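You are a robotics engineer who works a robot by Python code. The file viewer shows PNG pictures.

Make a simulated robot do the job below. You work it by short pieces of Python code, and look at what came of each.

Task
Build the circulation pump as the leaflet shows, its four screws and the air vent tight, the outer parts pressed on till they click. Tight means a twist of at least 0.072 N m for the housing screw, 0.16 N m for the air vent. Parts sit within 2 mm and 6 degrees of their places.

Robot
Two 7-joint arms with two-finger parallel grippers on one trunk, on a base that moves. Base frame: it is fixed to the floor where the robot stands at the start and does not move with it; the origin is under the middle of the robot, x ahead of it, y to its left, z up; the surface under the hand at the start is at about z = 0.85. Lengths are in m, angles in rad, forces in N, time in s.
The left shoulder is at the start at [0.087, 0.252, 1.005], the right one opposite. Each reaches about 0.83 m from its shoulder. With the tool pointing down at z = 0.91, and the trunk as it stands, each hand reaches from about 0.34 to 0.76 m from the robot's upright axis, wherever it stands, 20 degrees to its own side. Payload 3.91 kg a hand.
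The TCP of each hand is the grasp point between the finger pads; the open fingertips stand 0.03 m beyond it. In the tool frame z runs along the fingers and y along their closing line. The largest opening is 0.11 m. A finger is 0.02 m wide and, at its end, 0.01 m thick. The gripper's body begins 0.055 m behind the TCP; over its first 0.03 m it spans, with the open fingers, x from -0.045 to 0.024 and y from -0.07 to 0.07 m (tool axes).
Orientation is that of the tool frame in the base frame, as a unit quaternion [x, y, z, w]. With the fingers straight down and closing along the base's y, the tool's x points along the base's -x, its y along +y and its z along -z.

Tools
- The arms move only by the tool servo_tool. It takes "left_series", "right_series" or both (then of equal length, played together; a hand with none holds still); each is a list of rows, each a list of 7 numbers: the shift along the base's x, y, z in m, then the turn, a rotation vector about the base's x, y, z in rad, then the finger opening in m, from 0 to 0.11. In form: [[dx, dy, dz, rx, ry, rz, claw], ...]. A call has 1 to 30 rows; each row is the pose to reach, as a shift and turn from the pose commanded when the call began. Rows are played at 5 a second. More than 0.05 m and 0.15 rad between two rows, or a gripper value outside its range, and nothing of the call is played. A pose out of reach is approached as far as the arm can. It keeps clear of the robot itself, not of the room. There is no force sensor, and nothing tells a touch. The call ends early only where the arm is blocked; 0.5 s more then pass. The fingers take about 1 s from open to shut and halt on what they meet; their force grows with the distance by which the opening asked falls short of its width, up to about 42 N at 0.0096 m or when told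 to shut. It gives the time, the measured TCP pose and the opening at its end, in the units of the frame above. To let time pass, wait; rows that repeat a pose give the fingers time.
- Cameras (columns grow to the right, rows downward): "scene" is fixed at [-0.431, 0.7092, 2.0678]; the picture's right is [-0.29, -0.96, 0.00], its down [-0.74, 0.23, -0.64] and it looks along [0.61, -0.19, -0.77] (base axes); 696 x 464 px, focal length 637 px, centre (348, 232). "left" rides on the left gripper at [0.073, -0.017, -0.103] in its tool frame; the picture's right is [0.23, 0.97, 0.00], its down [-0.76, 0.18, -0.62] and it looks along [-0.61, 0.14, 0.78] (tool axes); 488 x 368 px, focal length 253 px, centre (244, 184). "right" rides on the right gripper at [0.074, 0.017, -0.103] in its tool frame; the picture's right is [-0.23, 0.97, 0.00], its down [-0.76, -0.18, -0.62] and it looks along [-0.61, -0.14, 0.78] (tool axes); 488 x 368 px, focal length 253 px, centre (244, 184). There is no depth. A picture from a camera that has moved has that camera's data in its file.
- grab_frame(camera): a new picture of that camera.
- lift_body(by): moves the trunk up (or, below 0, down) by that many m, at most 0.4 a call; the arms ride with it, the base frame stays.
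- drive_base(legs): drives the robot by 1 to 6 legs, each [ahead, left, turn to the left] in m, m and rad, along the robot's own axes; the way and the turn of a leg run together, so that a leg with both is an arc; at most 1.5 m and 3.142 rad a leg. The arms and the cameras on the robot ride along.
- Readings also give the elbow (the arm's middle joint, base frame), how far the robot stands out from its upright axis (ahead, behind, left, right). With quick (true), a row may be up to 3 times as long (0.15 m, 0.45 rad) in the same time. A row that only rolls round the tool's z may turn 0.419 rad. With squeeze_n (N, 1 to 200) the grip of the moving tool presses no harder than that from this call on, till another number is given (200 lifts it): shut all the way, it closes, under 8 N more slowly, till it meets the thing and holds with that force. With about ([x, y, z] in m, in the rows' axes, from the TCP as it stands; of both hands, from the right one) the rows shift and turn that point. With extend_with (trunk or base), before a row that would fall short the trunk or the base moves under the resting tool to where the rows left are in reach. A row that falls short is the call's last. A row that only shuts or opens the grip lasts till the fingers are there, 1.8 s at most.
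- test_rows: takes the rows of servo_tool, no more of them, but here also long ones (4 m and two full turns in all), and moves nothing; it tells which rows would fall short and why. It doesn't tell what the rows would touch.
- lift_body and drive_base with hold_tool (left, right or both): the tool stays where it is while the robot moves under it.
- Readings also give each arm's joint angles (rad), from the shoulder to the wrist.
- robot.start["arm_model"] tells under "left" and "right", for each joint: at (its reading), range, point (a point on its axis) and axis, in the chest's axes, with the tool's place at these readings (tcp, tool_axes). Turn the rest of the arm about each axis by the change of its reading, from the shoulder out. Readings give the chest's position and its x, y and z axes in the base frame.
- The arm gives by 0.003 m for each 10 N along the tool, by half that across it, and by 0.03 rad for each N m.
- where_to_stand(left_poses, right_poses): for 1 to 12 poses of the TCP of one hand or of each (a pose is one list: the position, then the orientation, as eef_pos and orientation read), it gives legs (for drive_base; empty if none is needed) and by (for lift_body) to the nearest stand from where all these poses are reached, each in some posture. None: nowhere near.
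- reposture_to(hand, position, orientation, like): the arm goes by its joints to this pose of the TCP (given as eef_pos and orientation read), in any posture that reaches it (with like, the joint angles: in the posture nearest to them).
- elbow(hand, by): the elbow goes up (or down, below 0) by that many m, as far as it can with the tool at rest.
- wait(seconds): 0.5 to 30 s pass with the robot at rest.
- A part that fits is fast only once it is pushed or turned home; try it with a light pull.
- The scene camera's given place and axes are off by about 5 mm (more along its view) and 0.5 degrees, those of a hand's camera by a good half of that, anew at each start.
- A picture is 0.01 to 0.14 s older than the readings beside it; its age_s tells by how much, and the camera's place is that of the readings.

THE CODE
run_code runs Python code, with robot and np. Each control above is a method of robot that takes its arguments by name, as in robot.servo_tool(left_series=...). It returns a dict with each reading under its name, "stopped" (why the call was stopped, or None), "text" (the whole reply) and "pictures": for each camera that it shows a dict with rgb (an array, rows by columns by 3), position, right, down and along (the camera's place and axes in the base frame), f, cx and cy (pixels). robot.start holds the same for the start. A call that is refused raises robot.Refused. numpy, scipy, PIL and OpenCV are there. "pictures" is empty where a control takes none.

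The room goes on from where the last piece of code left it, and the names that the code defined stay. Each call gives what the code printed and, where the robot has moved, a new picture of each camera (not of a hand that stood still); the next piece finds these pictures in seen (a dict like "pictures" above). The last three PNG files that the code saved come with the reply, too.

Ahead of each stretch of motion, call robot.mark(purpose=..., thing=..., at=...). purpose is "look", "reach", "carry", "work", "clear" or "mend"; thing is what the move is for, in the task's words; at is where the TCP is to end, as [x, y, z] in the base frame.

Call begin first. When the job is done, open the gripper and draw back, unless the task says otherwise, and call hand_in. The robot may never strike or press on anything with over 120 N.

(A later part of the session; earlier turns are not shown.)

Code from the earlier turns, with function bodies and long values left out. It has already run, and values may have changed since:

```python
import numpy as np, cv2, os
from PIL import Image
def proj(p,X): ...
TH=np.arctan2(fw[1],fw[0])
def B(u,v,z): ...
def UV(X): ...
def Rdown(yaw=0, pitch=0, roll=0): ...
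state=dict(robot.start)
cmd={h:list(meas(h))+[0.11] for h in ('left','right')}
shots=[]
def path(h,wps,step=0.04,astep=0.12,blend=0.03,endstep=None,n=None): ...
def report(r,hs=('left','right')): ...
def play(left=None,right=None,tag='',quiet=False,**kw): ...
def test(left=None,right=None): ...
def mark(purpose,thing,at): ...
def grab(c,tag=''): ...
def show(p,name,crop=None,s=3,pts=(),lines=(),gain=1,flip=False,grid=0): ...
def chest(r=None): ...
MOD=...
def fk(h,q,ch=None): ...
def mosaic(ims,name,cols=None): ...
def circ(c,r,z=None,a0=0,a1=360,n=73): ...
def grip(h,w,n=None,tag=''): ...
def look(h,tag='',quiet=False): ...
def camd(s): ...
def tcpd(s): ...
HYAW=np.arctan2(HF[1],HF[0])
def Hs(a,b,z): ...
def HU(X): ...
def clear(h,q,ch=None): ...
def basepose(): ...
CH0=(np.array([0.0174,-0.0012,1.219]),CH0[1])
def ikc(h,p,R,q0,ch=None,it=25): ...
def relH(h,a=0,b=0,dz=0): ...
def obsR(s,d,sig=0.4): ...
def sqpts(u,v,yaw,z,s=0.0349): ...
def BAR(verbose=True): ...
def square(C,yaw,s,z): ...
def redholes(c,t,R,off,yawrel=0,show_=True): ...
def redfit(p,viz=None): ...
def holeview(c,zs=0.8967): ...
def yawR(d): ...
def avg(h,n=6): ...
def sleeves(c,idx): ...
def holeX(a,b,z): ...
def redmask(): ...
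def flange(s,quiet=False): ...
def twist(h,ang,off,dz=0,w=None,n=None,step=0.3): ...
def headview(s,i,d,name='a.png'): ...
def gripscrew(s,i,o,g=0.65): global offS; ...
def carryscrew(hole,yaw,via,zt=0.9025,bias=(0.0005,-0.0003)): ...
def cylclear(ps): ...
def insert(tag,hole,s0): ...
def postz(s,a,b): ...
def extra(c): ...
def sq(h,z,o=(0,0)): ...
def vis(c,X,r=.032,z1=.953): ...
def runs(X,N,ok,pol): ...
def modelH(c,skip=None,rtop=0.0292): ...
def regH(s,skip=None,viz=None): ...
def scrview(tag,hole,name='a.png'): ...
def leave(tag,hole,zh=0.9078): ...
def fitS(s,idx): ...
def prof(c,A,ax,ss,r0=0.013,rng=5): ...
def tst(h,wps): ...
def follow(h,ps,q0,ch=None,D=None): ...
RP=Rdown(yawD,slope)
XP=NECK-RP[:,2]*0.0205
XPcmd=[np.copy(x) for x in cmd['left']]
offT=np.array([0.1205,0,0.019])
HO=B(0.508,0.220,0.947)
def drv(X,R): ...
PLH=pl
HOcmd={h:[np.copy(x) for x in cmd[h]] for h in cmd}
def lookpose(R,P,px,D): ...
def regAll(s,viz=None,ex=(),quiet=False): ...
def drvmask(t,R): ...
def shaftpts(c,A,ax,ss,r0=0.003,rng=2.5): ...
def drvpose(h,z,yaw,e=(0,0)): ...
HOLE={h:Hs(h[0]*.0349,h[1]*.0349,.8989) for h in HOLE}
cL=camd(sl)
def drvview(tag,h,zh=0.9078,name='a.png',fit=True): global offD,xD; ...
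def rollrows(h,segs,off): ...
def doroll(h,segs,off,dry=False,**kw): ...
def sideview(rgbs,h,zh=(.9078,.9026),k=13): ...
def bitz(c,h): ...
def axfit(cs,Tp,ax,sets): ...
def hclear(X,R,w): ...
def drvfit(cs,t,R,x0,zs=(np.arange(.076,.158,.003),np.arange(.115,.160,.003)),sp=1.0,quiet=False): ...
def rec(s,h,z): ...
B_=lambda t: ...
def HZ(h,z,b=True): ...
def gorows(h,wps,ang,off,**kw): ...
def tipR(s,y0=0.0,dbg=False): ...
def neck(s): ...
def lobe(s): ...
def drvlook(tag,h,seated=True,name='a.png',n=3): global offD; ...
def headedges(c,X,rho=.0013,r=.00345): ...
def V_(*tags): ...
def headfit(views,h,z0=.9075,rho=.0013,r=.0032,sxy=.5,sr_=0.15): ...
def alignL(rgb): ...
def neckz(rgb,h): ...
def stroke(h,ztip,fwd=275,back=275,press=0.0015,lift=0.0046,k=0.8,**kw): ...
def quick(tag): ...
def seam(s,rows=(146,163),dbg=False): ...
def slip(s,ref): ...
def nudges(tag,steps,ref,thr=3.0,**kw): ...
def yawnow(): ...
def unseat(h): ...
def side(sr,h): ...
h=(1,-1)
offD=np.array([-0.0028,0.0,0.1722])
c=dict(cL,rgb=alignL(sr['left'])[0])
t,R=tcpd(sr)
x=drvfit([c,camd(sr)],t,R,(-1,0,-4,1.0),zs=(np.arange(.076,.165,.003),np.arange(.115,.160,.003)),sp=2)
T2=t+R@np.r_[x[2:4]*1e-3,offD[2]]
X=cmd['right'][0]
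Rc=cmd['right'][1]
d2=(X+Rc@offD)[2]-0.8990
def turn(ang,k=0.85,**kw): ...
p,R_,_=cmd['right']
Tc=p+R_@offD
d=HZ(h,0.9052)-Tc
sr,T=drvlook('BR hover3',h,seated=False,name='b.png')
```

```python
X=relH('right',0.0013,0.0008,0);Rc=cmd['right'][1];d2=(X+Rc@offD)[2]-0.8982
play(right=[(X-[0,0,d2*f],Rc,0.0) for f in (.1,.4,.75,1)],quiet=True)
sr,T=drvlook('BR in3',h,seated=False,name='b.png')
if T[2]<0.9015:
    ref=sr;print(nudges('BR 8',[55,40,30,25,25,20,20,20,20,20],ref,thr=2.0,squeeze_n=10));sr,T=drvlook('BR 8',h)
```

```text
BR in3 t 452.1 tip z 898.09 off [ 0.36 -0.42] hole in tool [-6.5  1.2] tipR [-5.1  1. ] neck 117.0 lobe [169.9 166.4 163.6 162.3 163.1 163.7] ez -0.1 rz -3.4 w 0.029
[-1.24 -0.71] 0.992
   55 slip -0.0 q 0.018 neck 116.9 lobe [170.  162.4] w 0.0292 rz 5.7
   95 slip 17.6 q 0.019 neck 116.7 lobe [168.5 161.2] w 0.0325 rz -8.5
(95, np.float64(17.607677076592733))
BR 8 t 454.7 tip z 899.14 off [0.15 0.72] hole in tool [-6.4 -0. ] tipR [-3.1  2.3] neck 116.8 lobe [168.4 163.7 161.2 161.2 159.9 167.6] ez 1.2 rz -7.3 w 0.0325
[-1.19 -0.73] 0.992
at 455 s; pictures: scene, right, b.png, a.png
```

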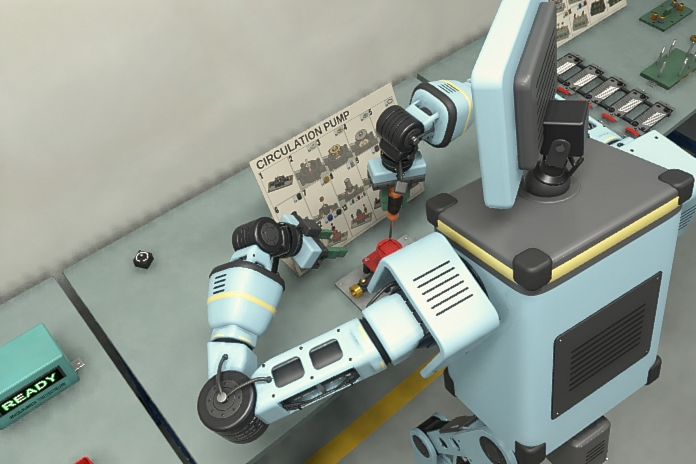

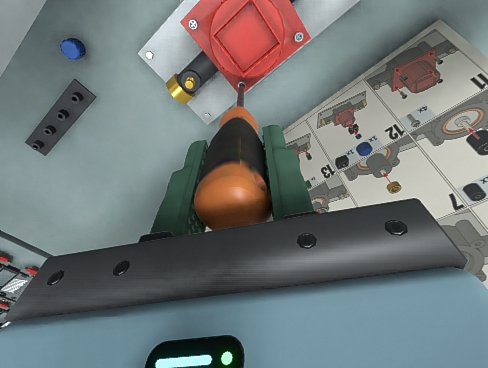

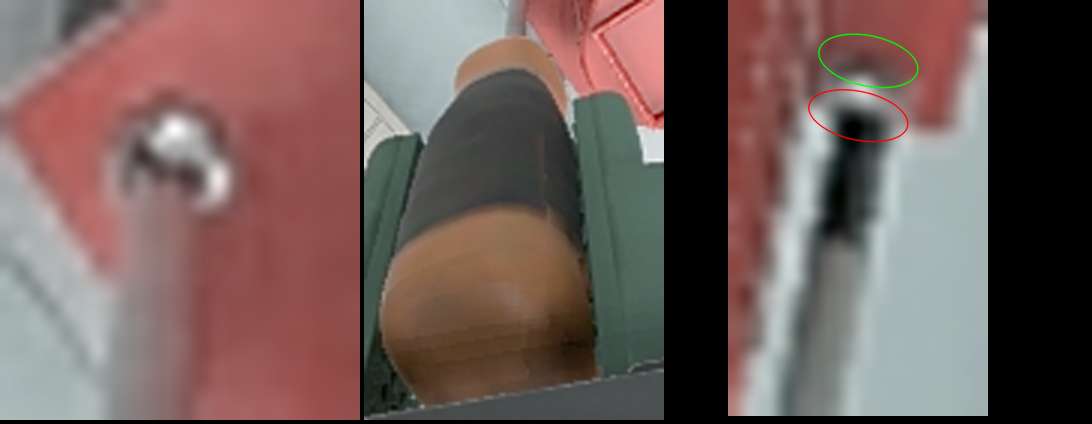

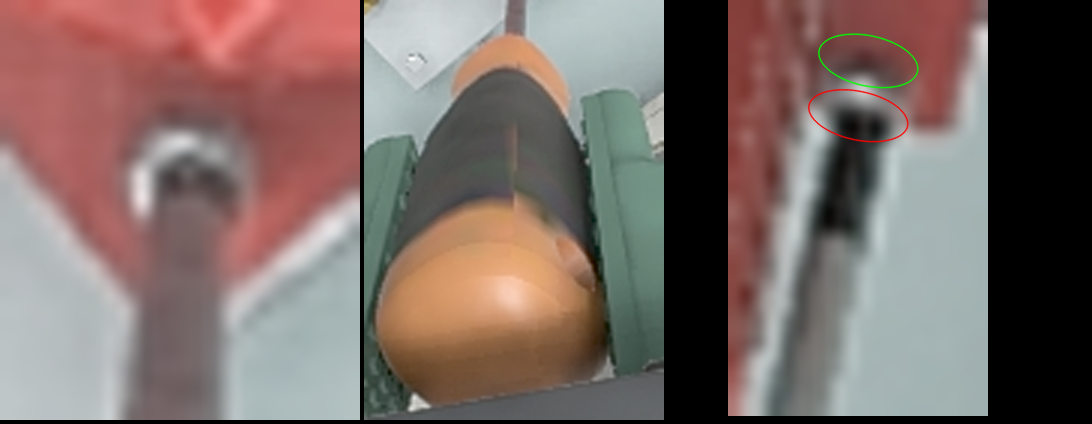

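```python
print(cmd)
print('HOcmd',HOcmd); print('XPcmd',XPcmd); print('XP',XP,UV(XP)); print('RP',RP); print('HO',HO,UV(HO)); print('offT',offT,'offD',offD)
print('PLH',[(np.round(UV(p[0]),4),np.round(p[1][:,2],3),np.round(p[1][:,0],3),p[2]) for p in PLH] if isinstance(PLH,(list,tuple)) else PLH)
```

```text
       [[ 97, 129, 141],
        [ 97, 129, 141],
        [100, 131, 143],
        ...,
        [109, 140, 154],
        [110, 140, 154],
        [108, 139, 153]],

       [[ 96, 128, 140],
        [ 96, 128, 141],
        [ 97, 129, 141],
        ...,
        [108, 139, 153],
        [109, 140, 154],
        [109, 141, 154]],

       [[ 98, 130, 142],
        [ 98, 131, 142],
        [ 98, 130, 141],
        ...,
        [108, 139, 152],
        [108, 139, 152],
        [107, 139, 151]]], shape=(368, 488, 3), dtype=uint8)}, 'left': {'position': array([0.2902, 0.483 , 1.3221]), 'right': array([-0.2283,  0.9736,  0.0001]), 'down': array([0.7603, 0.1782, 0.6247]), 'along': array([ 0.6082,  0.1427, -0.7808]), 'f': 252.9, 'cx': 244.0, 'cy': 184.0, 'age_s': 0.023, 'rgb': array([[[ 31,  33,  36],
        [ 27,  30,  31],
        [ 24,  28,  28],
        ...,
        [157, 179, 179],
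        [155, 177, 177],
        [157, 179, 178]],

       [[ 24,  27,  29],
        [ 23,  26,  27],
        [ 18,  21,  22],
        ...,
        [157, 178, 179],
        [157, 178, 178],
        [156, 177, 177]],

       [[ 21,  23,  25],
        [ 20,  23,  24],
        [ 17,  20,  21],
        ...,
        [157, 179, 179],
        [156, 178, 177],
        [156, 177, 177]],

       ...,

       [[ 55,  61,  59],
        [ 55,  60,  59],
        [ 56,  61,  61],
        ...,
        [  9,  18,  21],
        [  9,  18,  22],
        [  8,  17,  21]],

       [[ 55,  61,  59],
        [ 56,  62,  60],
        [ 56,  62,  61],
        ...,
        [  7,  17,  20],
        [  9,  18,  22],
        [  8,  17,  21]],

       [[ 55,  60,  60],
        [ 56,  61,  61],
        [ 56,  62,  61],
        ...,
        [  7,  17,  20],
        [  8,  16,  20],
        [  7,  15,  20]]], shape=(368, 488, 3), dtype=uint8)}}, 'arm_model': {'left': {'at': [0.70389, 2.41239, 0.21572, 1.28334, 2.37051, -2.0101, -0.03805], 'range': [[-1.15192, 2.96706], [-0.40143, 2.56563], [-2.56563, 2.56563], [0.03491, 2.51327], [-2.86234, 2.86234], [-2.00713, 2.00713], [-3.00197, 3.00197]], 'point': [[0.02, 0.182, 0.0], [0.02, 0.252, 0.0], [-0.0282, 0.3185, 0.0568], [-0.121, 0.4689, 0.2114], [-0.0924, 0.493, 0.3072], [0.0097, 0.5005, 0.4893], [0.0417, 0.5005, 0.4445]], 'axis': [[0.0, -1.0, 0.0], [0.7624, 0.0, 0.6472], [0.4826, -0.6663, -0.5685], [0.5844, 0.7284, -0.3576], [-0.4888, -0.0358, -0.8717], [0.0322, -0.9992, 0.0229], [-0.5812, -0.0001, 0.8138]], 'slides': [False, False, False, False, False, False, False], 'tcp': [0.1201, 0.5005, 0.3346], 'tool_axes': [[-0.8138, -0.0015, -0.5812], [-0.0013, 1.0, -0.0008], [0.5812, 0.0001, -0.8138]]}, 'right': {'at': [2.91802, -0.12933, -1.38457, 0.9547, -0.97686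, 2.00992, -1.85145], 'range': [[-1.15192, 2.96706], [-0.40143, 2.56563], [-2.56563, 2.56563], [0.03491, 2.51327], [-2.86234, 2.86234], [-2.00713, 2.00713], [-3.00197, 3.00197]], 'point': [[0.02, -0.182, 0.0], [0.02, -0.252, 0.0], [0.042, -0.2391, 0.0965], [0.0869, -0.1798, 0.3193], [0.0917, -0.1081, 0.3927], [0.0826, 0.0736, 0.4954], [0.1146, 0.0736, 0.4507]], 'axis': [[0.0, -1.0, 0.0], [0.9751, 0.0, -0.2217], [0.2199, 0.129, 0.967], [-0.9529, -0.1837, 0.2412], [-0.0433, 0.8698, 0.4914], [-0.7819, 0.2767, -0.5586], [0.5813, -0.0002, -0.8137]], 'slides': [False, False, False, False, False, False, False], 'tcp': [0.1931, 0.0736, 0.3408], 'tool_axes': [[-0.8137, -0.0002, -0.5813], [-0.0001, 1.0, -0.0003], [0.5813, -0.0002, -0.8137]]}}, "left joints allow a turn about the tool's z of": [2.269, -4.014], 'taken': '', 'right hand out of reach, approached as far as the arm can': "row 1 (row 1: the arm would meet the robot's body; short by 0.036 m and 0.0 rad)", 'the right hand was carried 0.019 m aside': '', 'stopped in row 15 (right hand)': "the arm was blocked (arm near the robot's body); the commanded pose is now the measured one", "right joints allow a turn about the tool's z of": [4.189, -1.745]} is not a callable object
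{'left': [array([0.3542, 0.5075, 1.0491]), array([[-0.1799,  0.9564,  0.2302],
       [ 0.5888,  0.2921, -0.7536],
       [-0.788 , -0.    , -0.6157]]), np.float64(0.046)], 'right': [array([0.4169, 0.3422, 1.0714]), array([[-0.9993,  0.0375,  0.    ],
       [ 0.0375,  0.9993,  0.    ],
       [ 0.    ,  0.    , -1.    ]]), 0.0]}
HOcmd {'left': [array([0.367 , 0.4249, 1.0675]), array([[-0.    ,  0.9136,  0.4065],
       [ 0.    ,  0.4065, -0.9136],
       [-1.    , -0.    , -0.    ]]), array(0.)], 'right': [array([0.3772, 0.4069, 1.1194]), array([[-0.7549, -0.6559,  0.    ],
       [-0.6559,  0.7549,  0.    ],
       [ 0.    ,  0.    , -1.    ]]), array(0.)]}
XPcmd [array([0.4828, 0.7062, 0.8817]), array([[-0.7514, -0.6577,  0.053 ],
       [-0.656 ,  0.7533,  0.0463],
       [-0.0704,  0.    , -0.9975]]), array(0.)]
XP [0.483  0.7069 0.8825] [0.7286 0.4495 0.8825]
RP [[-0.7514 -0.6577  0.053 ]
 [-0.656   0.7533  0.0463]
 [-0.0704  0.     -0.9975]]
HO [0.3747 0.4075 0.947 ] [0.508 0.22  0.947]
offT [0.1205 0.     0.019 ] offD [-0.0063  0.0004  0.1734]
PLH [(array([0.7282, 0.449 , 0.8989]), array([ 0.053,  0.046, -0.998]), array([-0.751, -0.656, -0.07 ]), np.float64(0.0)), (array([0.7279, 0.4489, 0.9327]), array([ 0.055,  0.046, -0.997]), array([-0.753, -0.655, -0.072]), np.float64(0.0)), (array([0.7234, 0.4479, 0.9594]), array([ 0.093,  0.035, -0.995]), array([-0.77 , -0.631, -0.095]), np.float64(0.0)), (array([0.7132, 0.4456, 0.972 ]), array([ 0.175,  0.008, -0.984]), array([-0.804, -0.576, -0.148]), np.float64(0.0)), (array([0.7013, 0.4429, 0.9802]), array([ 0.268, -0.032, -0.963]), array([-0.833, -0.511, -0.215]), np.float64(0.0)), (array([0.6894, 0.4402, 0.9884]), array([ 0.354, -0.078, -0.932]), array([-0.849, -0.445, -0.285]), np.float64(0.0)), (array([0.6775, 0.4375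, 0.9966]), array([ 0.432, -0.13 , -0.892]), array([-0.853, -0.38 , -0.358]), np.float64(0.0)), (array([0.6656, 0.4348, 1.0048]), array([ 0.502, -0.188, -0.844]), array([-0.845, -0.316, -0.431]), np.float64(0.0)), (array([0.6536, 0.4321, 1.013 ]), array([ 0.561, -0.25 , -0.789]), array([-0.824, -0.256, -0.505]), np.float64(0.0)), (array([0.6417, 0.4294, 1.0212]), array([ 0.61 , -0.316, -0.727]), array([-0.792, -0.199, -0.578]), np.float64(0.0)), (array([0.6298, 0.4267, 1.0295]), array([ 0.646, -0.383, -0.66 ]), array([-0.748, -0.147, -0.648]), np.float64(0.0)), (array([0.6179, 0.424 , 1.0377]), array([ 0.671, -0.452, -0.588]), array([-0.693, -0.1  , -0.714]), np.float64(0.0)), (array([0.6059, 0.4196, 1.0455]), array([ 0.682, -0.521, -0.513]), array([-0.629, -0.06 , -0.775]), np.float64(0.0)), (array([0.5929, 0.4046, 1.0509]), array([ 0.681, -0.589, -0.436]), array([-0.555, -0.027, -0.831]), np.float64(0.0)), (array([0.5791, 0.3789, 1.054 ]), array([ 0.666, -0.654, -0.359]), array([-0.475, -0.001, -0.88 ]), np.float64(0.0)), (array([0.5652, 0.3515, 1.0566]), array([ 0.639, -0.716, -0.282]), array([-0.388,  0.016, -0.921]), np.float64(0.0)), (array([0.5512, 0.3241, 1.0593]), array([ 0.599, -0.773, -0.207]), array([-0.297,  0.025, -0.955]), np.float64(0.0)), (array([0.5373, 0.2966, 1.0619]), array([ 0.548, -0.825, -0.135]), array([-0.202,  0.026, -0.979]), np.float64(0.0)), (array([0.5236, 0.2697, 1.0645]), array([ 0.487, -0.871, -0.069]), array([-0.107,  0.018, -0.994]), np.float64(0.0)), (array([0.5155, 0.2538, 1.0661]), array([ 0.447, -0.894, -0.032]), array([-0.052,  0.01 , -0.999]), np.float64(0.0)), (array([0.5108, 0.2445, 1.067 ]), array([ 0.422, -0.907, -0.012]), array([-0.019,  0.004, -1.   ]), np.float64(0.0)), (array([0.508 , 0.239 , 1.0675]), array([ 0.407, -0.914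, -0.   ]), array([-0.,  0., -1.]), np.float64(0.0))]
at 455 s; pictures: none, as the robot has not moved
```

```python
for c_ in ('scene','left','right'):
    s=grab(c_,'ctx');Image.fromarray(s['rgb']).resize((s['rgb'].shape[1]*2,s['rgb'].shape[0]*2),Image.LANCZOS).save(f'ctx_{c_}.png')
print(yawnow())
```

```text
-25.500000000000057
at 455 s; pictures: ctx_scene.png, ctx_left.png, ctx_right.png
```

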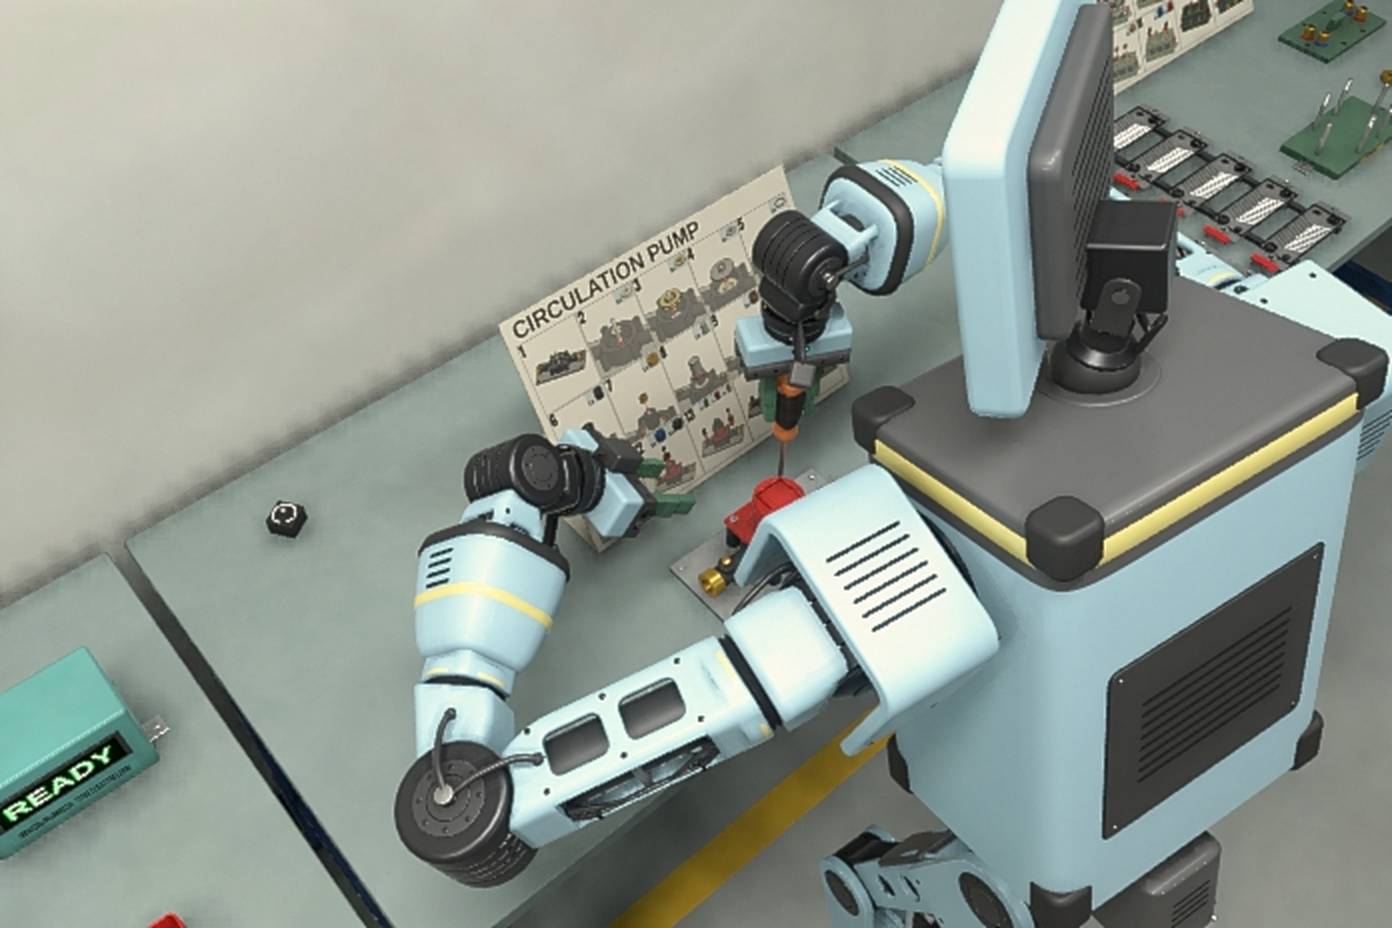

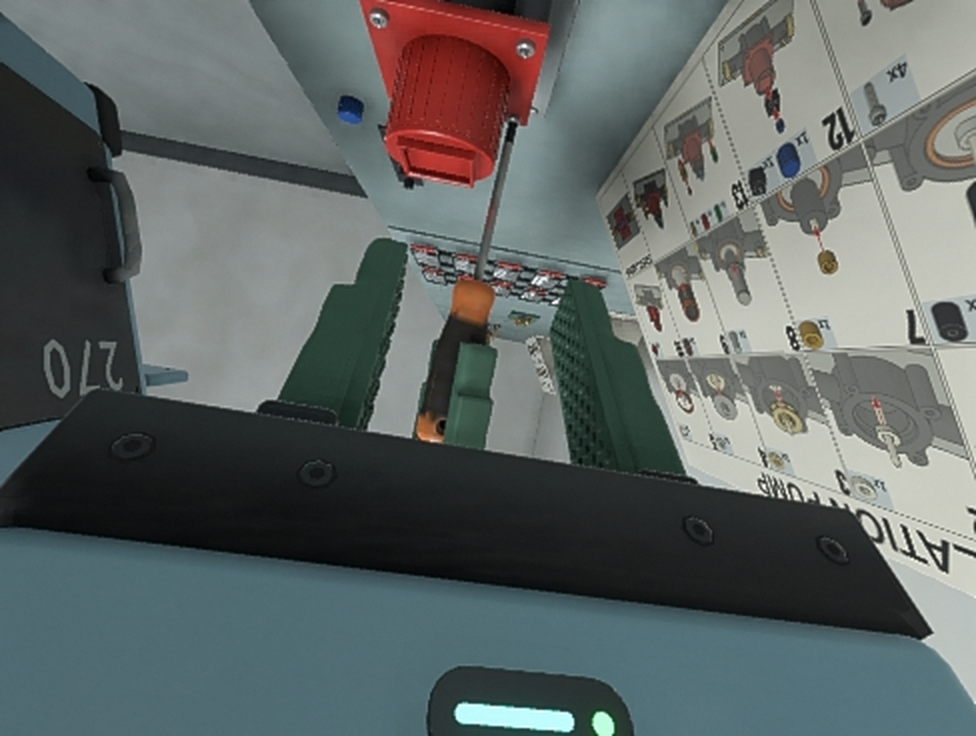

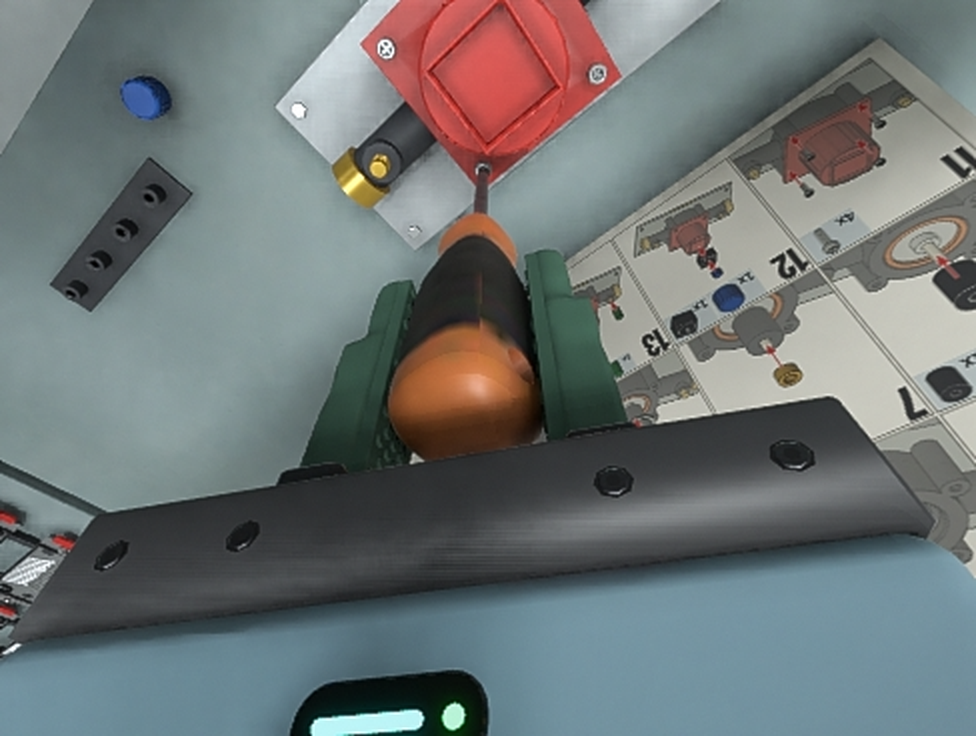

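```python
h=(1,-1)
Rr=HOcmd['right'][1]; ang=np.radians(17.6-(-25.5+4))
neckoff=np.array([-0.0027,0.0003,0.0519])
XR=np.r_[HO[:2],1.0675]-Rr@neckoff
print(UV(XR),UV(HOcmd['right'][0]))
mark('carry','screwdriver',XR)
r=unseat(h)
print(state['right_width'])
tip=cmd['right'][0]+cmd['right'][1]@offD
tipend=XR+Rr@offD
wps=[np.r_[tip[:2],0.975],np.r_[tipend[:2],0.975],tipend]
print([np.round(HU(w_),4) for w_ in wps])
r=gorows('right',wps,ang,offD)
report(r,['right'])
sr=look('right','ho back');sl=look('left','ho back')
print(yawnow())
```

```text
[0.5055 0.2189 1.1194] [0.51   0.2185 1.1194]
0.0323
[array([ 0.0365, -0.035 ,  0.975 ]), array([0.0211, 0.0453, 0.975 ]), array([0.0211, 0.0453, 0.946 ])]
12 + 0 rows
right t 458.5 uvz [0.5048 0.2193 1.1206] err mm [-0.65  0.38  1.2 ] rot err [0.0037 0.0014 0.0028] w 0.0323 q [2.037, -0.175, -1.426, 1.522, -1.421, 1.689, -1.876]
right ho back TCP [0.505  0.2191 1.1198] err mm [-0.51  0.2   0.44] rot mrad [ 3.9 -0.5  1.9] w 0.0323
left ho back TCP [0.5304 0.3207 1.0504] err mm [0.39 0.94 1.32] rot mrad [-1.5  2.4 -2.4] w 0.0465
17.59999999999991
at 458 s; pictures: scene, right
```

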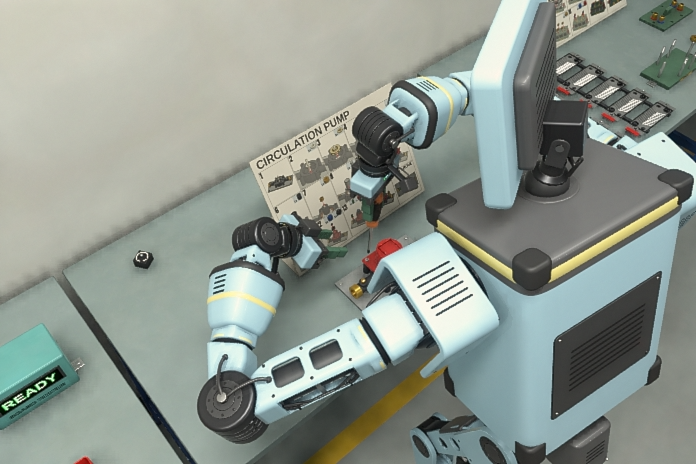

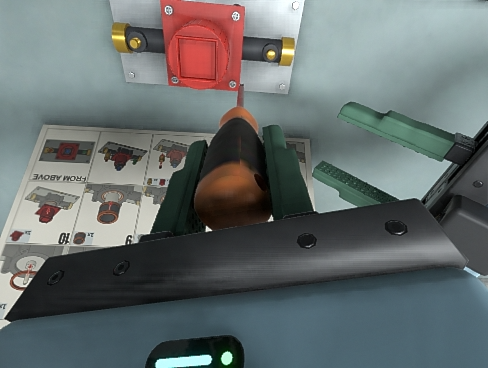

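```python
sr['rgb']=avg('right',8);sl['rgb']=avg('left',8)
t,R=regAll(sr,ex=drvmask(sr['_t'],sr['_R']))
try: regAll(sl)
except Exception as e: print(e)
cr,cl=camd(sr),camd(sl)
ims=[]
for c_ in (cl,cr):
    for h in ((1,1),(-1,1),(1,-1),(-1,-1)):
        X=np.r_[HOLE[h][:2],0.902];uv=proj(c_,X)
        ims.append(show(c_,None,(uv[0]-12,uv[1]-12,uv[0]+12,uv[1]+12),15,gain=1.3,lines=[circ(X,0.0048,0.8989),circ(X,0.0048,0.9025)]))
mosaic(ims,'a.png',4)
show(cl,'b.png',None,3,gain=1.3,pts=[t+R@neckoff,t+R@offD]);
print(UV(t+R@neckoff),UV(t+R@offD))
```

```text
reg ho back d [-0.12 -0.65 -0.11] [-0.62  0.04  0.61] sd [0.31 0.3  0.29] inl 153 / 203 med 0.21 TCP H [  14.65   42.54 1119.73] tilt [  3.2  -0.9 298.6]
reg ho back d [ 0.28  0.05 -1.69] [ 1.45 -0.64  0.55] sd [0.31 0.38 0.31] inl 106 / 146 med 0.25 TCP H [  39.28  145.05 1048.75] tilt [ -764.6  -672.8 -1564.3]
[0.5074 0.2197 1.0678] [0.5108 0.2213 0.9463]
at 458 s; pictures: a.png, b.png
```

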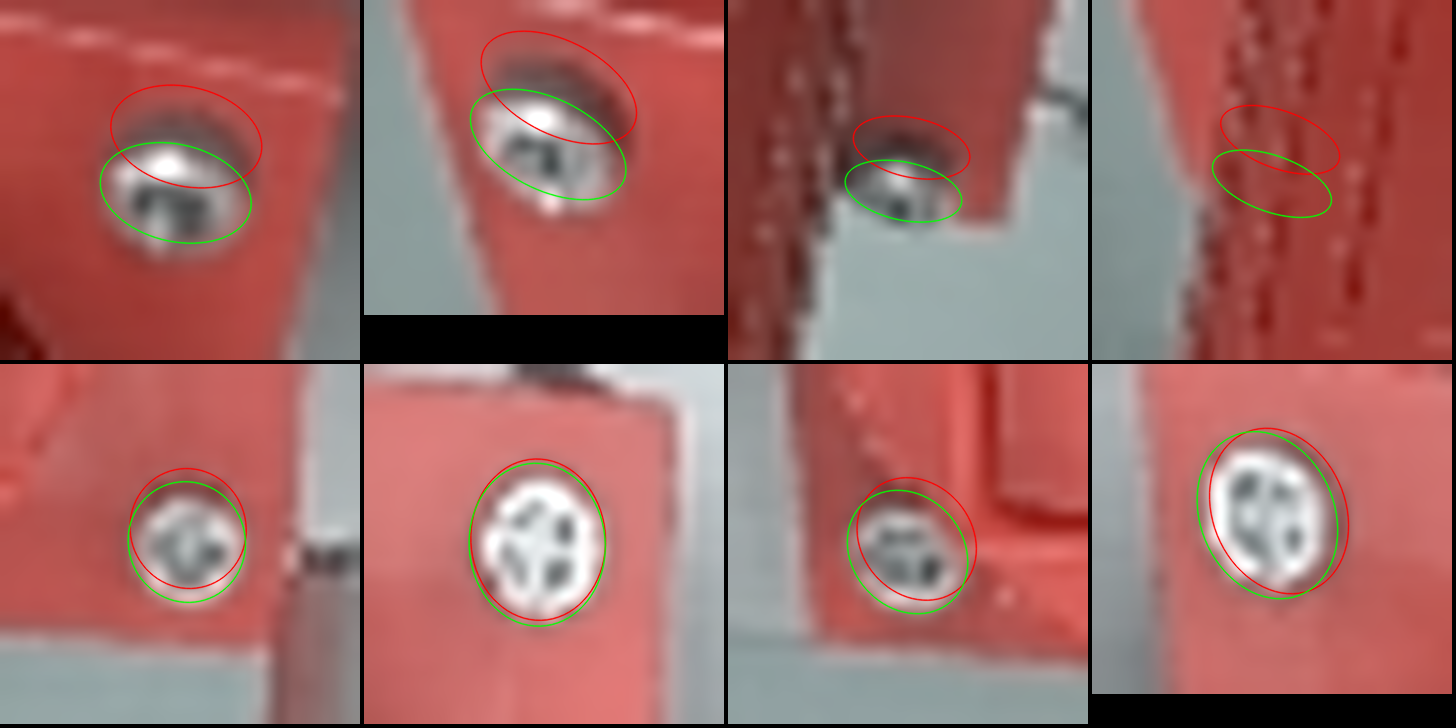

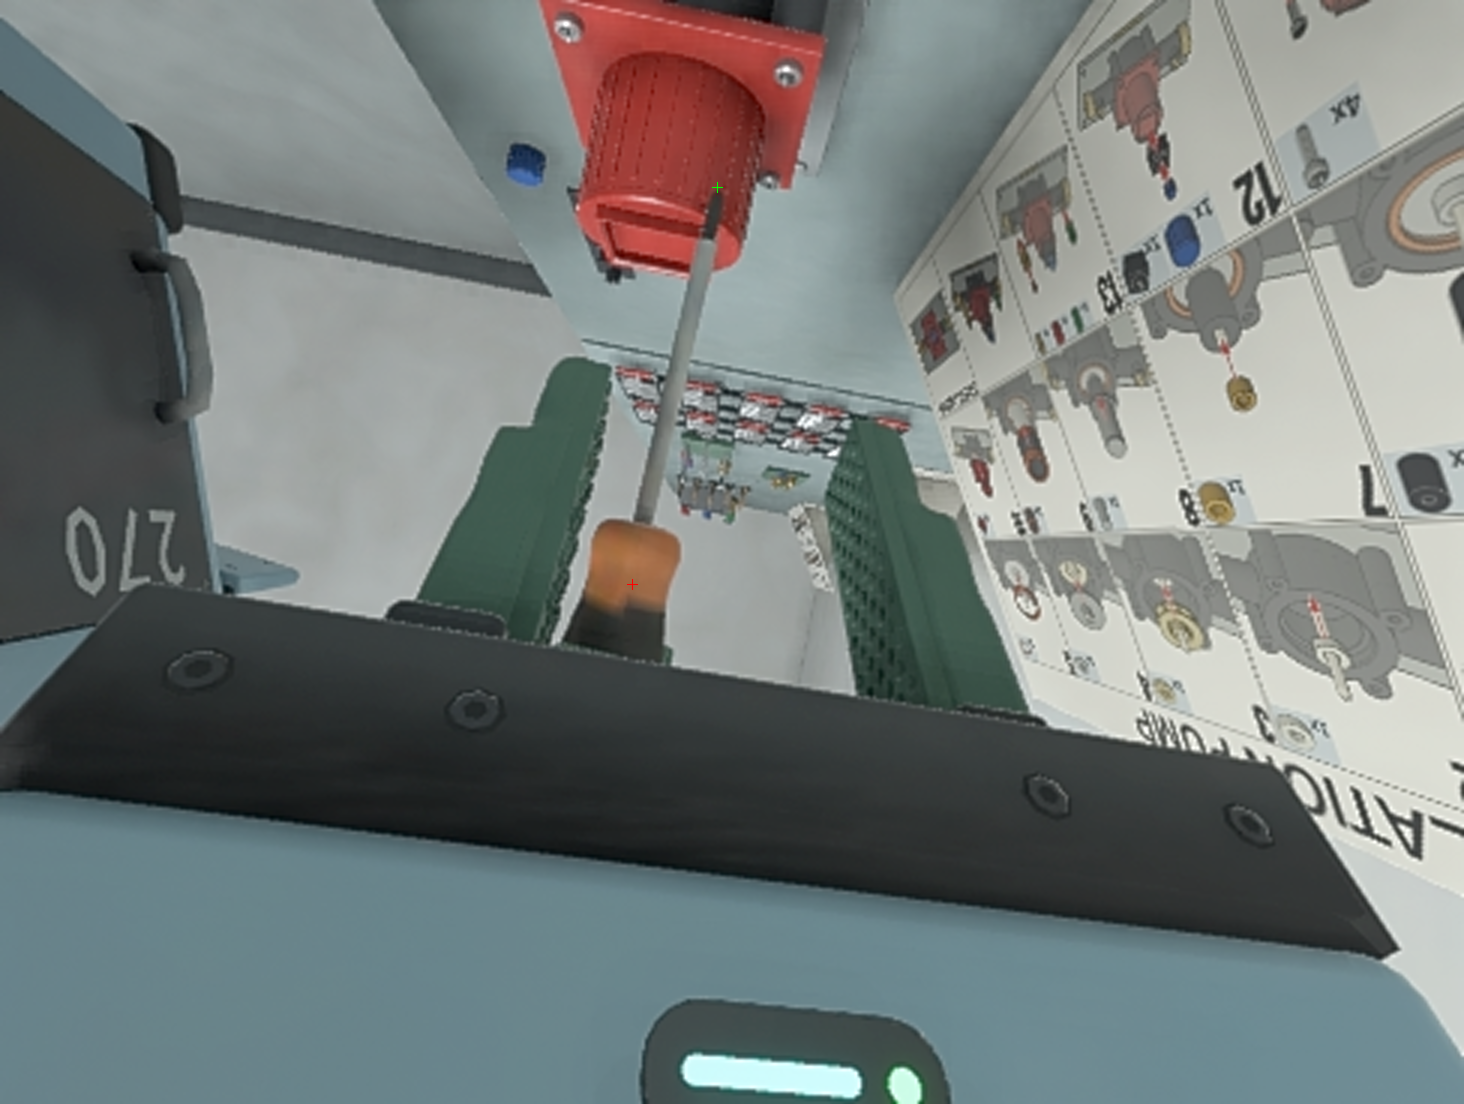

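```python
RL=HOcmd['left'][1];XL=B(0.5075,0.2387,1.0675)
ps=path('left',[(XL+B(0,0.045,0),RL,0.05),(XL,None,None)],step=0.022,blend=0.02,endstep=0.005)
print(len(ps));test(left=ps)
mark('reach','screwdriver',XL)
r=play(left=ps)
sl=look('left','ho2 in');sr=look('right','ho2 in')
cl=camd(sl);nk=sr['_t']+sr['_R']@neckoff
print('neck in left tool',sl['_R'].T@(nk-sl['_t']))
mosaic([show(cl,None,(100,60,400,260),2.5,gain=1.3,pts=[nk]),show(camd(sr),None,(150,40,450,240),2.5,gain=1.3)],'a.png')
```

```text
11
every row is in reach
left t 461.1 uvz [0.5077 0.2396 1.0699] err mm [0.24 0.88 2.4 ] rot err [ 0.0024 -0.0015  0.0005] w 0.0501 q [0.269, 0.967, -0.194, 2.278, 2.285, -0.757, -1.241]
left ho2 in TCP [0.5073 0.2395 1.069 ] err mm [-0.15  0.79  1.54] rot mrad [ 2.1 -2.8  0.8] w 0.0501
right ho2 in TCP [0.505  0.2192 1.1199] err mm [-0.49  0.27  0.53] rot mrad [ 4.8 -0.5  2.1] w 0.0323
neck in left tool [0.001  0.0002 0.019 ]
at 461 s; pictures: scene, left, a.png
```

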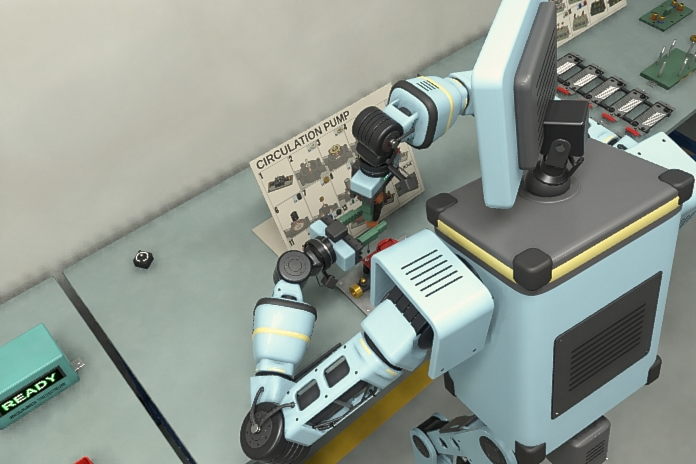

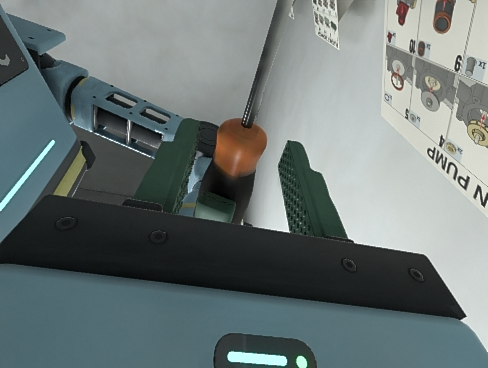

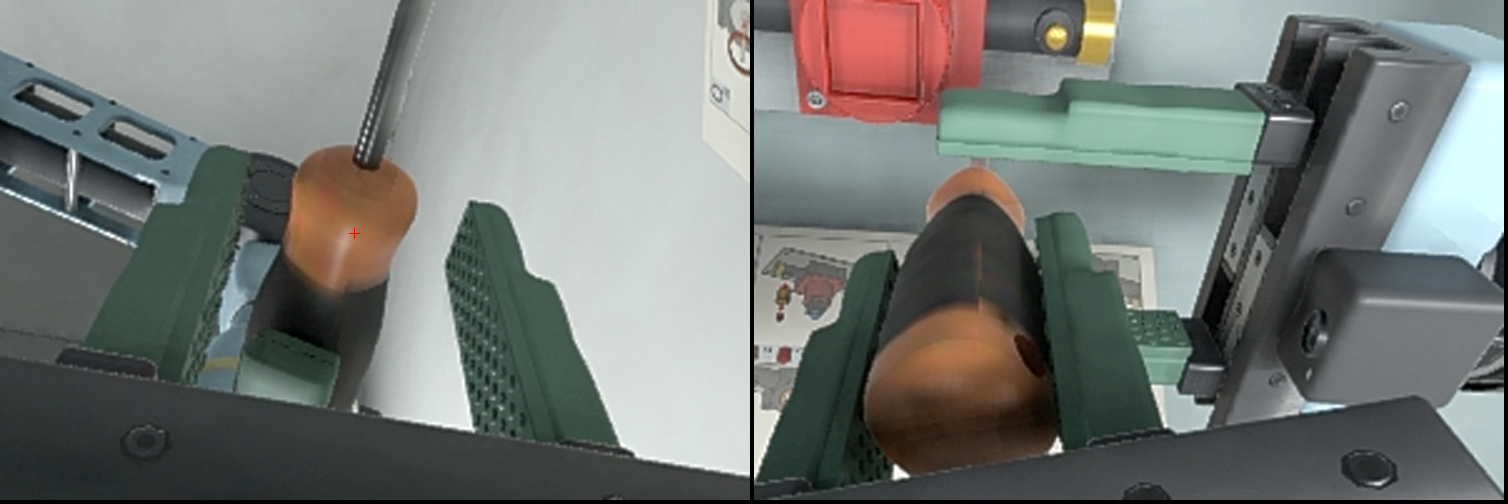

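```python
mark('reach','screwdriver',XL)
r=grip('left',0.0,40)
print(state['left_width'])
ch=chest();print('chest',UV(ch[0]),ch[1].round(3),'CH0',CH0)
X0,h0=basepose();print(UV(X0),np.degrees(h0-TH))
def chk(h,targets,seed,ch=None):
    ch=ch or chest();lo,hi=MOD[h]['rng'].T
    for n,X,yaw in targets:
        q,e=ikc(h,X,Rdown(TH+np.radians(yaw)) if np.isscalar(yaw) else yaw,seed,ch);J=fk(h,q,ch)[2];m=np.minimum(q-lo,hi-q)
        print('  %-12s'%n,'e',round(e,3),np.round(q,2),'margin',round(m.min(),2),m.argmin()+1,'d',round(np.linalg.norm(J[5]-J[1]),3),'elbow',np.round(UV(J[3]),2),'clr',np.round(clear(h,q,ch),3))
qL=state['left_joint angles']
qd=follow('left',PLH[::-1]+[XPcmd],qL);print(qd)
chk('left',[('drv',XPcmd[0],XPcmd[1])]+[('box%d'%y,B(0.897,0.588,0.885),y) for y in (34,-56)]+[('pump%d'%y,Hs(0,0,0.985),y) for y in (0,-90,90)]+[('vent%d'%y,B(0.42,0.585,0.89),y) for y in (0,-45,-90)]+[('nipR%d'%y,Hs(0,-0.0783,0.93),y) for y in (0,-45,-90)],qd[0])
```

```text
left t 461.9 uvz [0.5071 0.2391 1.0696] err mm [-0.41  0.41  2.1 ] rot err [ 0.0005 -0.0071 -0.0046] w 0.0271 q [0.269, 0.96, -0.194, 2.276, 2.286, -0.763, -1.248]
0.0271
chest [0.165  0.1291 1.2194] [[ 0.921 -0.26   0.29 ]
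 [ 0.248  0.966  0.078]
 [-0.301  0.     0.954]] CH0 (array([ 0.0174, -0.0012,  1.219 ]), array([[ 0.9528,  0.    ,  0.3035],
       [ 0.    ,  1.    ,  0.    ],
       [-0.3035,  0.    ,  0.9528]]))
[0.1491 0.1311 0.    ] -8.802742554335047
(array([-1.03,  2.31,  0.72,  1.46,  1.78, -0.89,  0.96]), np.float64(0.0001), np.float64(0.12), np.float64(0.043))
  drv          e 0.0 [-0.97  2.37  0.59  1.46  1.88 -0.82  0.94] margin 0.18 1 d 0.518 elbow [0.5  0.56 1.26] clr [ 0.054 16.     0.225]
  box34        e 0.083 [-1.13  2.55  0.33  0.66  2.67 -0.95  0.43] margin 0.02 1 d 0.625 elbow [0.53 0.51 1.22] clr [ 0.159 10.     0.119]
  box-56       e 0.083 [-1.13  2.55  0.33  0.66  2.67 -0.95 -1.14] margin 0.02 1 d 0.625 elbow [0.53 0.51 1.22] clr [0.168 5.    0.111]
  pump0        e 0.014 [-1.13  2.55  1.31  2.26  1.53 -1.33  1.81] margin 0.02 1 d 0.327 elbow [0.53 0.49 1.24] clr [ 0.154 17.     0.4  ]
  pump-90      e 0.014 [-1.13  2.55  1.31  2.26  1.53 -1.33  0.24] margin 0.02 1 d 0.327 elbow [0.53 0.49 1.24] clr [ 0.152 12.     0.4  ]
  pump90       e 0.069 [-0.85  2.55  0.99  2.15  1.83 -1.05  2.98] margin 0.02 2 d 0.358 elbow [0.52 0.5  1.32] clr [ 0.119 13.     0.397]
  vent0        e 0.0 [-0.68  0.92  0.77  2.3   1.11 -1.57  0.37] margin 0.21 4 d 0.317 elbow [0.12 0.67 1.09] clr [ 0.273 13.     0.536]
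  vent-45      e 0.0 [-0.68  0.92  0.77  2.3   1.11 -1.57 -0.42] margin 0.21 4 d 0.317 elbow [0.12 0.67 1.09] clr [ 0.297 13.     0.516]
  vent-90      e 0.0 [-0.68  0.92  0.77  2.3   1.11 -1.57 -1.2 ] margin 0.21 4 d 0.317 elbow [0.12 0.67 1.09] clr [ 0.277 12.     0.511]
  nipR0        e 0.092 [-1.13  2.55  1.18  2.23  1.45 -1.11  1.79] margin 0.02 1 d 0.335 elbow [0.53 0.49 1.24] clr [ 0.132 17.     0.399]
  nipR-45      e 0.092 [-1.13  2.55  1.18  2.23  1.45 -1.11  1.01] margin 0.02 1 d 0.335 elbow [0.53 0.49 1.24] clr [ 0.131 12.     0.399]
  nipR-90      e 0.092 [-1.13  2.55  1.18  2.23  1.45 -1.11  0.22] margin 0.02 1 d 0.335 elbow [0.53 0.49 1.24] clr [ 0.129 12.     0.399]
at 462 s; pictures: scene, left
```

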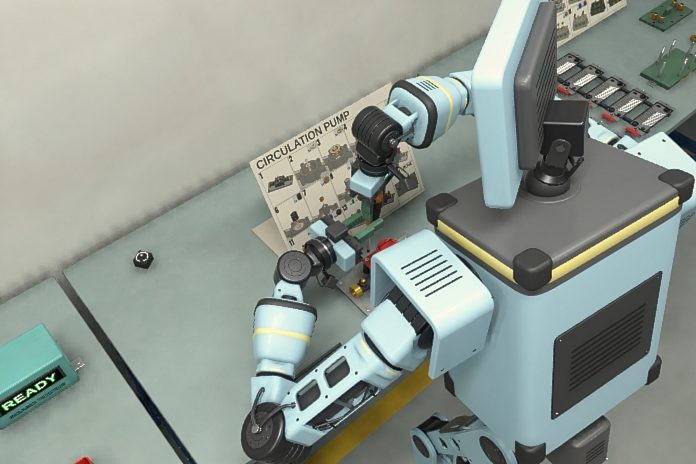

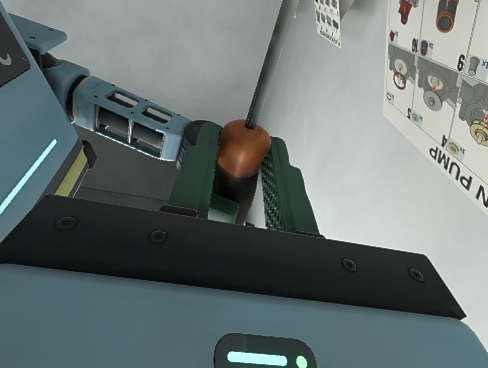

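```python
def sees(X,cams=('left','right'),n=10,minpx=15):
    out=[]
    for i,s in enumerate(shots):
        if s['cam'] not in cams: continue
        c_=dict(position=np.array(s['position']),right=np.array(s['right']),down=np.array(s['down']),along=np.array(s['along']),f=s['f'],cx=s['cx'],cy=s['cy'])
        d=(X-c_['position'])@c_['along']
        if d<0.03: continue
        uv=proj(c_,X)
        if minpx<uv[0]<488-minpx and minpx<uv[1]<200: out.append((round(np.linalg.norm(X-c_['position']),3),i,s['cam'],s['tag'],np.round(uv).astype(int).tolist(),np.round(UV(c_['position']),2).tolist()))
    return sorted(out)[:n]
for nm,X in (('knob',B(0.385,0.012,0.86)),('box',B(0.897,0.588,0.865)),('vent',B(0.42,0.585,0.87)),('red',B(0.868,0.104,0.86)),('green',B(0.866,-0.133,0.86))):
    print(nm)
    for o in sees(X,n=7): print('  ',o)
for pit in (20,30,40):
    chk('left',[('box p%d'%pit,B(0.897,0.588,0.885),Rdown(TH+np.radians(34),np.radians(pit)))],qd[0])
    chk('left',[('pump p%d'%pit,Hs(0,0,0.98),Rdown(HYAW-np.pi/2,np.radians(pit)))],qL)
```

```text
knob
   (np.float64(0.162), 99, 'right', 's2 gripped', [400, 54], [0.34, -0.06, 1.0])
   (np.float64(0.164), 98, 'right', 's2 pre', [397, 56], [0.34, -0.06, 1.0])
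   (np.float64(0.168), 90, 'right', 's1 gripped', [337, 143], [0.35, -0.08, 1.0])
   (np.float64(0.171), 89, 'right', 's1 pre', [333, 139], [0.35, -0.08, 1.0])
   (np.float64(0.195), 88, 'right', 's1 far', [337, 127], [0.35, -0.09, 1.02])
   (np.float64(0.348), 166, 'right', 'FR 5', [111, 18], [0.38, 0.16, 1.18])
   (np.float64(0.354), 184, 'right', 'FR 7', [116, 57], [0.38, 0.17, 1.18])
box
   (np.float64(0.197), 55, 'left', 'can gripped', [455, 125], [0.86, 0.45, 1.0])
   (np.float64(0.25), 54, 'left', 'can pre', [403, 97], [0.86, 0.45, 1.07])
   (np.float64(0.569), 24, 'left', 'standA', [349, 173], [0.58, 0.37, 1.29])
   (np.float64(0.685), 2, 'left', 'start', [390, 188], [0.46, 0.32, 1.32])
   (np.float64(0.689), 3, 'left', 'leaflet', [468, 156], [0.41, 0.17, 1.13])
   (np.float64(0.73), 132, 'right', 'driver up', [442, 189], [0.44, 0.24, 1.31])
vent
   (np.float64(0.282), 5, 'left', 'pre washer', [460, 163], [0.34, 0.38, 1.05])
   (np.float64(0.282), 7, 'left', '', [460, 163], [0.34, 0.38, 1.05])
   (np.float64(0.525), 154, 'right', 'mend1', [28, 182], [0.6, 0.19, 1.17])
   (np.float64(0.535), 159, 'right', 'BL lifted', [37, 190], [0.6, 0.19, 1.19])
   (np.float64(0.537), 157, 'right', 'mend3', [34, 178], [0.67, 0.2, 1.15])
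   (np.float64(0.539), 158, 'right', 'mend4', [36, 177], [0.67, 0.2, 1.15])
   (np.float64(0.541), 155, 'right', 'mend2', [33, 170], [0.66, 0.19, 1.15])
red
   (np.float64(0.142), 21, 'left', 'imp low', [352, 31], [0.86, 0.05, 0.99])
   (np.float64(0.143), 22, 'left', 'imp gripped', [353, 28], [0.86, 0.05, 0.99])
   (np.float64(0.196), 20, 'left', 'imp pre', [324, 24], [0.86, 0.05, 1.05])
   (np.float64(0.44), 19, 'left', 'behind', [254, 76], [0.76, 0.06, 1.28])
   (np.float64(0.447), 23, 'left', 'imp lifted', [272, 73], [0.77, 0.03, 1.29])
   (np.float64(0.499), 230, 'right', 'BR in3', [53, 183], [0.48, 0.07, 1.17])
   (np.float64(0.502), 221, 'right', 'BR in2', [52, 180], [0.48, 0.07, 1.18])
green
   (np.float64(0.471), 23, 'left', 'imp lifted', [118, 32], [0.77, 0.03, 1.29])
   (np.float64(0.479), 19, 'left', 'behind', [98, 35], [0.76, 0.06, 1.28])
   (np.float64(0.608), 3, 'left', 'leaflet', [119, 110], [0.41, 0.17, 1.13])
   (np.float64(0.691), 16, 'left', 'raised', [73, 192], [0.42, 0.16, 1.3])
   (np.float64(0.699), 152, 'left', 'ejected', [397, 127], [0.53, 0.45, 1.05])
   (np.float64(0.699), 156, 'left', 'mend2', [397, 127], [0.53, 0.45, 1.05])
   (np.float64(0.699), 235, 'left', 'ctx', [398, 127], [0.53, 0.45, 1.05])
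  box p20      e 0.042 [-1.13  2.55  0.36  0.76  2.35 -0.65  0.68] margin 0.02 1 d 0.617 elbow [0.53 0.51 1.22] clr [0.152 5.    0.103]
  pump p20     e 0.0 [ 1.44  0.77 -1.31  2.35  1.29 -1.4   0.09] margin 0.17 4 d 0.304 elbow [0.49 0.55 1.11] clr [ 0.149 12.     0.437]
  box p30      e 0.028 [-1.13  2.55  0.36  0.84  2.05 -0.51  0.96] margin 0.02 1 d 0.609 elbow [0.53 0.51 1.22] clr [0.143 5.    0.1  ]
  pump p30     e 0.0 [ 1.21  0.83 -1.11  2.38  1.24 -1.31 -0.03] margin 0.14 4 d 0.296 elbow [0.46 0.57 1.07] clr [ 0.147 12.     0.437]
  box p40      e 0.019 [-1.13  2.55  0.36  0.92  1.55 -0.43  1.45] margin 0.02 1 d 0.6 elbow [0.53 0.51 1.22] clr [0.132 4.    0.094]
  pump p40     e 0.0 [ 1.03  0.89 -0.97  2.39  1.25 -1.16 -0.16] margin 0.13 4 d 0.293 elbow [0.42 0.59 1.05] clr [ 0.144 12.     0.437]
at 462 s; pictures: none, as the robot has not moved
```

```python
def postures(h,X,R,ch=None,n=40,seed=0,top=6):
    ch=ch or chest();rg=np.random.default_rng(seed);lo,hi=MOD[h]['rng'].T;out=[];best=9
    for k in range(n):
        q,e=ikc(h,X,R,lo+(hi-lo)*rg.random(7),ch,it=15);best=min(best,e)
        if e<2e-3 and not any(np.abs(q-o[0]).max()<0.5 for o in out): out.append((q,np.minimum(q-lo,hi-q).min()))
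    print(' best e',round(best,4))
    for q,m in sorted(out,key=lambda o:-o[1])[:top]:
        J=fk(h,q,ch)[2];print('   ',np.round(q,2),'m',round(m,2),'d',round(np.linalg.norm(J[5]-J[1]),3),'elbow',np.round(UV(J[3]),2),'clr',np.round(clear(h,q,ch),3))
for pit in (0,25,35,45):
    print(pit);postures('left',B(0.897,0.588,0.880),Rdown(TH+np.radians(34),np.radians(pit)))
print([ (s['tag'],np.round(s.get('q',0),2)) for s in shots if s['cam']=='left' and 'driver' in s['tag']][:8], shots[-1].keys())
ims=[]
for i,X in ((55,B(0.897,0.588,0.865)),(54,B(0.897,0.588,0.865)),(99,B(0.385,0.012,0.86)),(90,B(0.385,0.012,0.86)),(5,B(0.42,0.585,0.872)),(21,B(0.868,0.104,0.858)),(20,B(0.868,0.104,0.858)),(19,B(0.866,-0.133,0.858))):
    c_=camd(shots[i]);uv=proj(c_,X);ims.append(show(c_,None,(uv[0]-38,uv[1]-38,uv[0]+38,uv[1]+38),5,gain=1.8))
mosaic(ims,'a.png',4)
```

```text
0
 best e 0.0706
25
 best e 0.0083
35
 best e 0.0
    [ 1.27  0.51 -0.37  0.61  0.25 -1.02  0.62] m 0.57 d 0.629 elbow [0.5  0.49 1.07] clr [0.126 5.    0.08 ]
    [ 1.28  0.28  0.43  0.61 -0.39 -1.01  0.33] m 0.57 d 0.629 elbow [0.51 0.44 1.06] clr [0.102 6.    0.08 ]
    [ 1.68  0.67 -1.93  0.6   1.35 -0.74  0.98] m 0.57 d 0.629 elbow [0.52 0.51 1.15] clr [0.139 5.    0.08 ]
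    [ 1.68  0.67 -1.94  0.6  -1.79  0.73 -2.16] m 0.57 d 0.629 elbow [0.52 0.51 1.15] clr [0.139 5.    0.08 ]
    [ 1.65  0.11  1.85  0.61 -1.66 -0.63  0.02] m 0.51 d 0.629 elbow [0.55 0.39 1.13] clr [0.078 6.    0.08 ]
    [ 1.43  0.66 -1.12  0.6  -2.35  0.92 -2.3 ] m 0.51 d 0.629 elbow [0.51 0.52 1.1 ] clr [0.139 5.    0.08 ]
45
 best e 0.0
    [ 1.17  0.61 -0.56  0.81  0.23 -0.94  0.87] m 0.77 d 0.612 elbow [0.48 0.51 1.05] clr [0.126 5.    0.079]
    [ 1.11  0.36  0.11  0.8  -0.2  -0.95  0.53] m 0.76 d 0.613 elbow [0.48 0.46 1.02] clr [0.104 5.    0.079]
    [ 1.65  0.74 -1.9   0.8   0.91 -0.7   1.36] m 0.66 d 0.613 elbow [0.51 0.54 1.15] clr [0.132 4.    0.079]
    [ 1.19  0.15  0.65  0.8  -0.58 -0.85  0.24] m 0.55 d 0.613 elbow [0.5  0.4  1.03] clr [0.078 6.    0.079]
    [ 1.66  0.01  1.92  0.8  -1.48 -0.39 -0.22] m 0.41 d 0.613 elbow [0.55 0.36 1.13] clr [0.059 6.    0.079]
    [ 1.45  0.75 -1.41  0.8  -2.47  0.82 -1.94] m 0.4 d 0.613 elbow [0.49 0.54 1.11] clr [0.133 4.    0.079]
[('driver far', np.int64(0)), ('driver far2', np.int64(0)), ('driver pre', np.int64(0)), ('driver gripped', np.int64(0)), ('driver up', np.int64(0))] dict_keys(['position', 'right', 'down', 'along', 'f', 'cx', 'cy', 'age_s', 'rgb', 'cam', 'tag', 'tcp', 'R', 'w', '_t', '_R', 'cmd'])
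at 462 s; pictures: a.png
```

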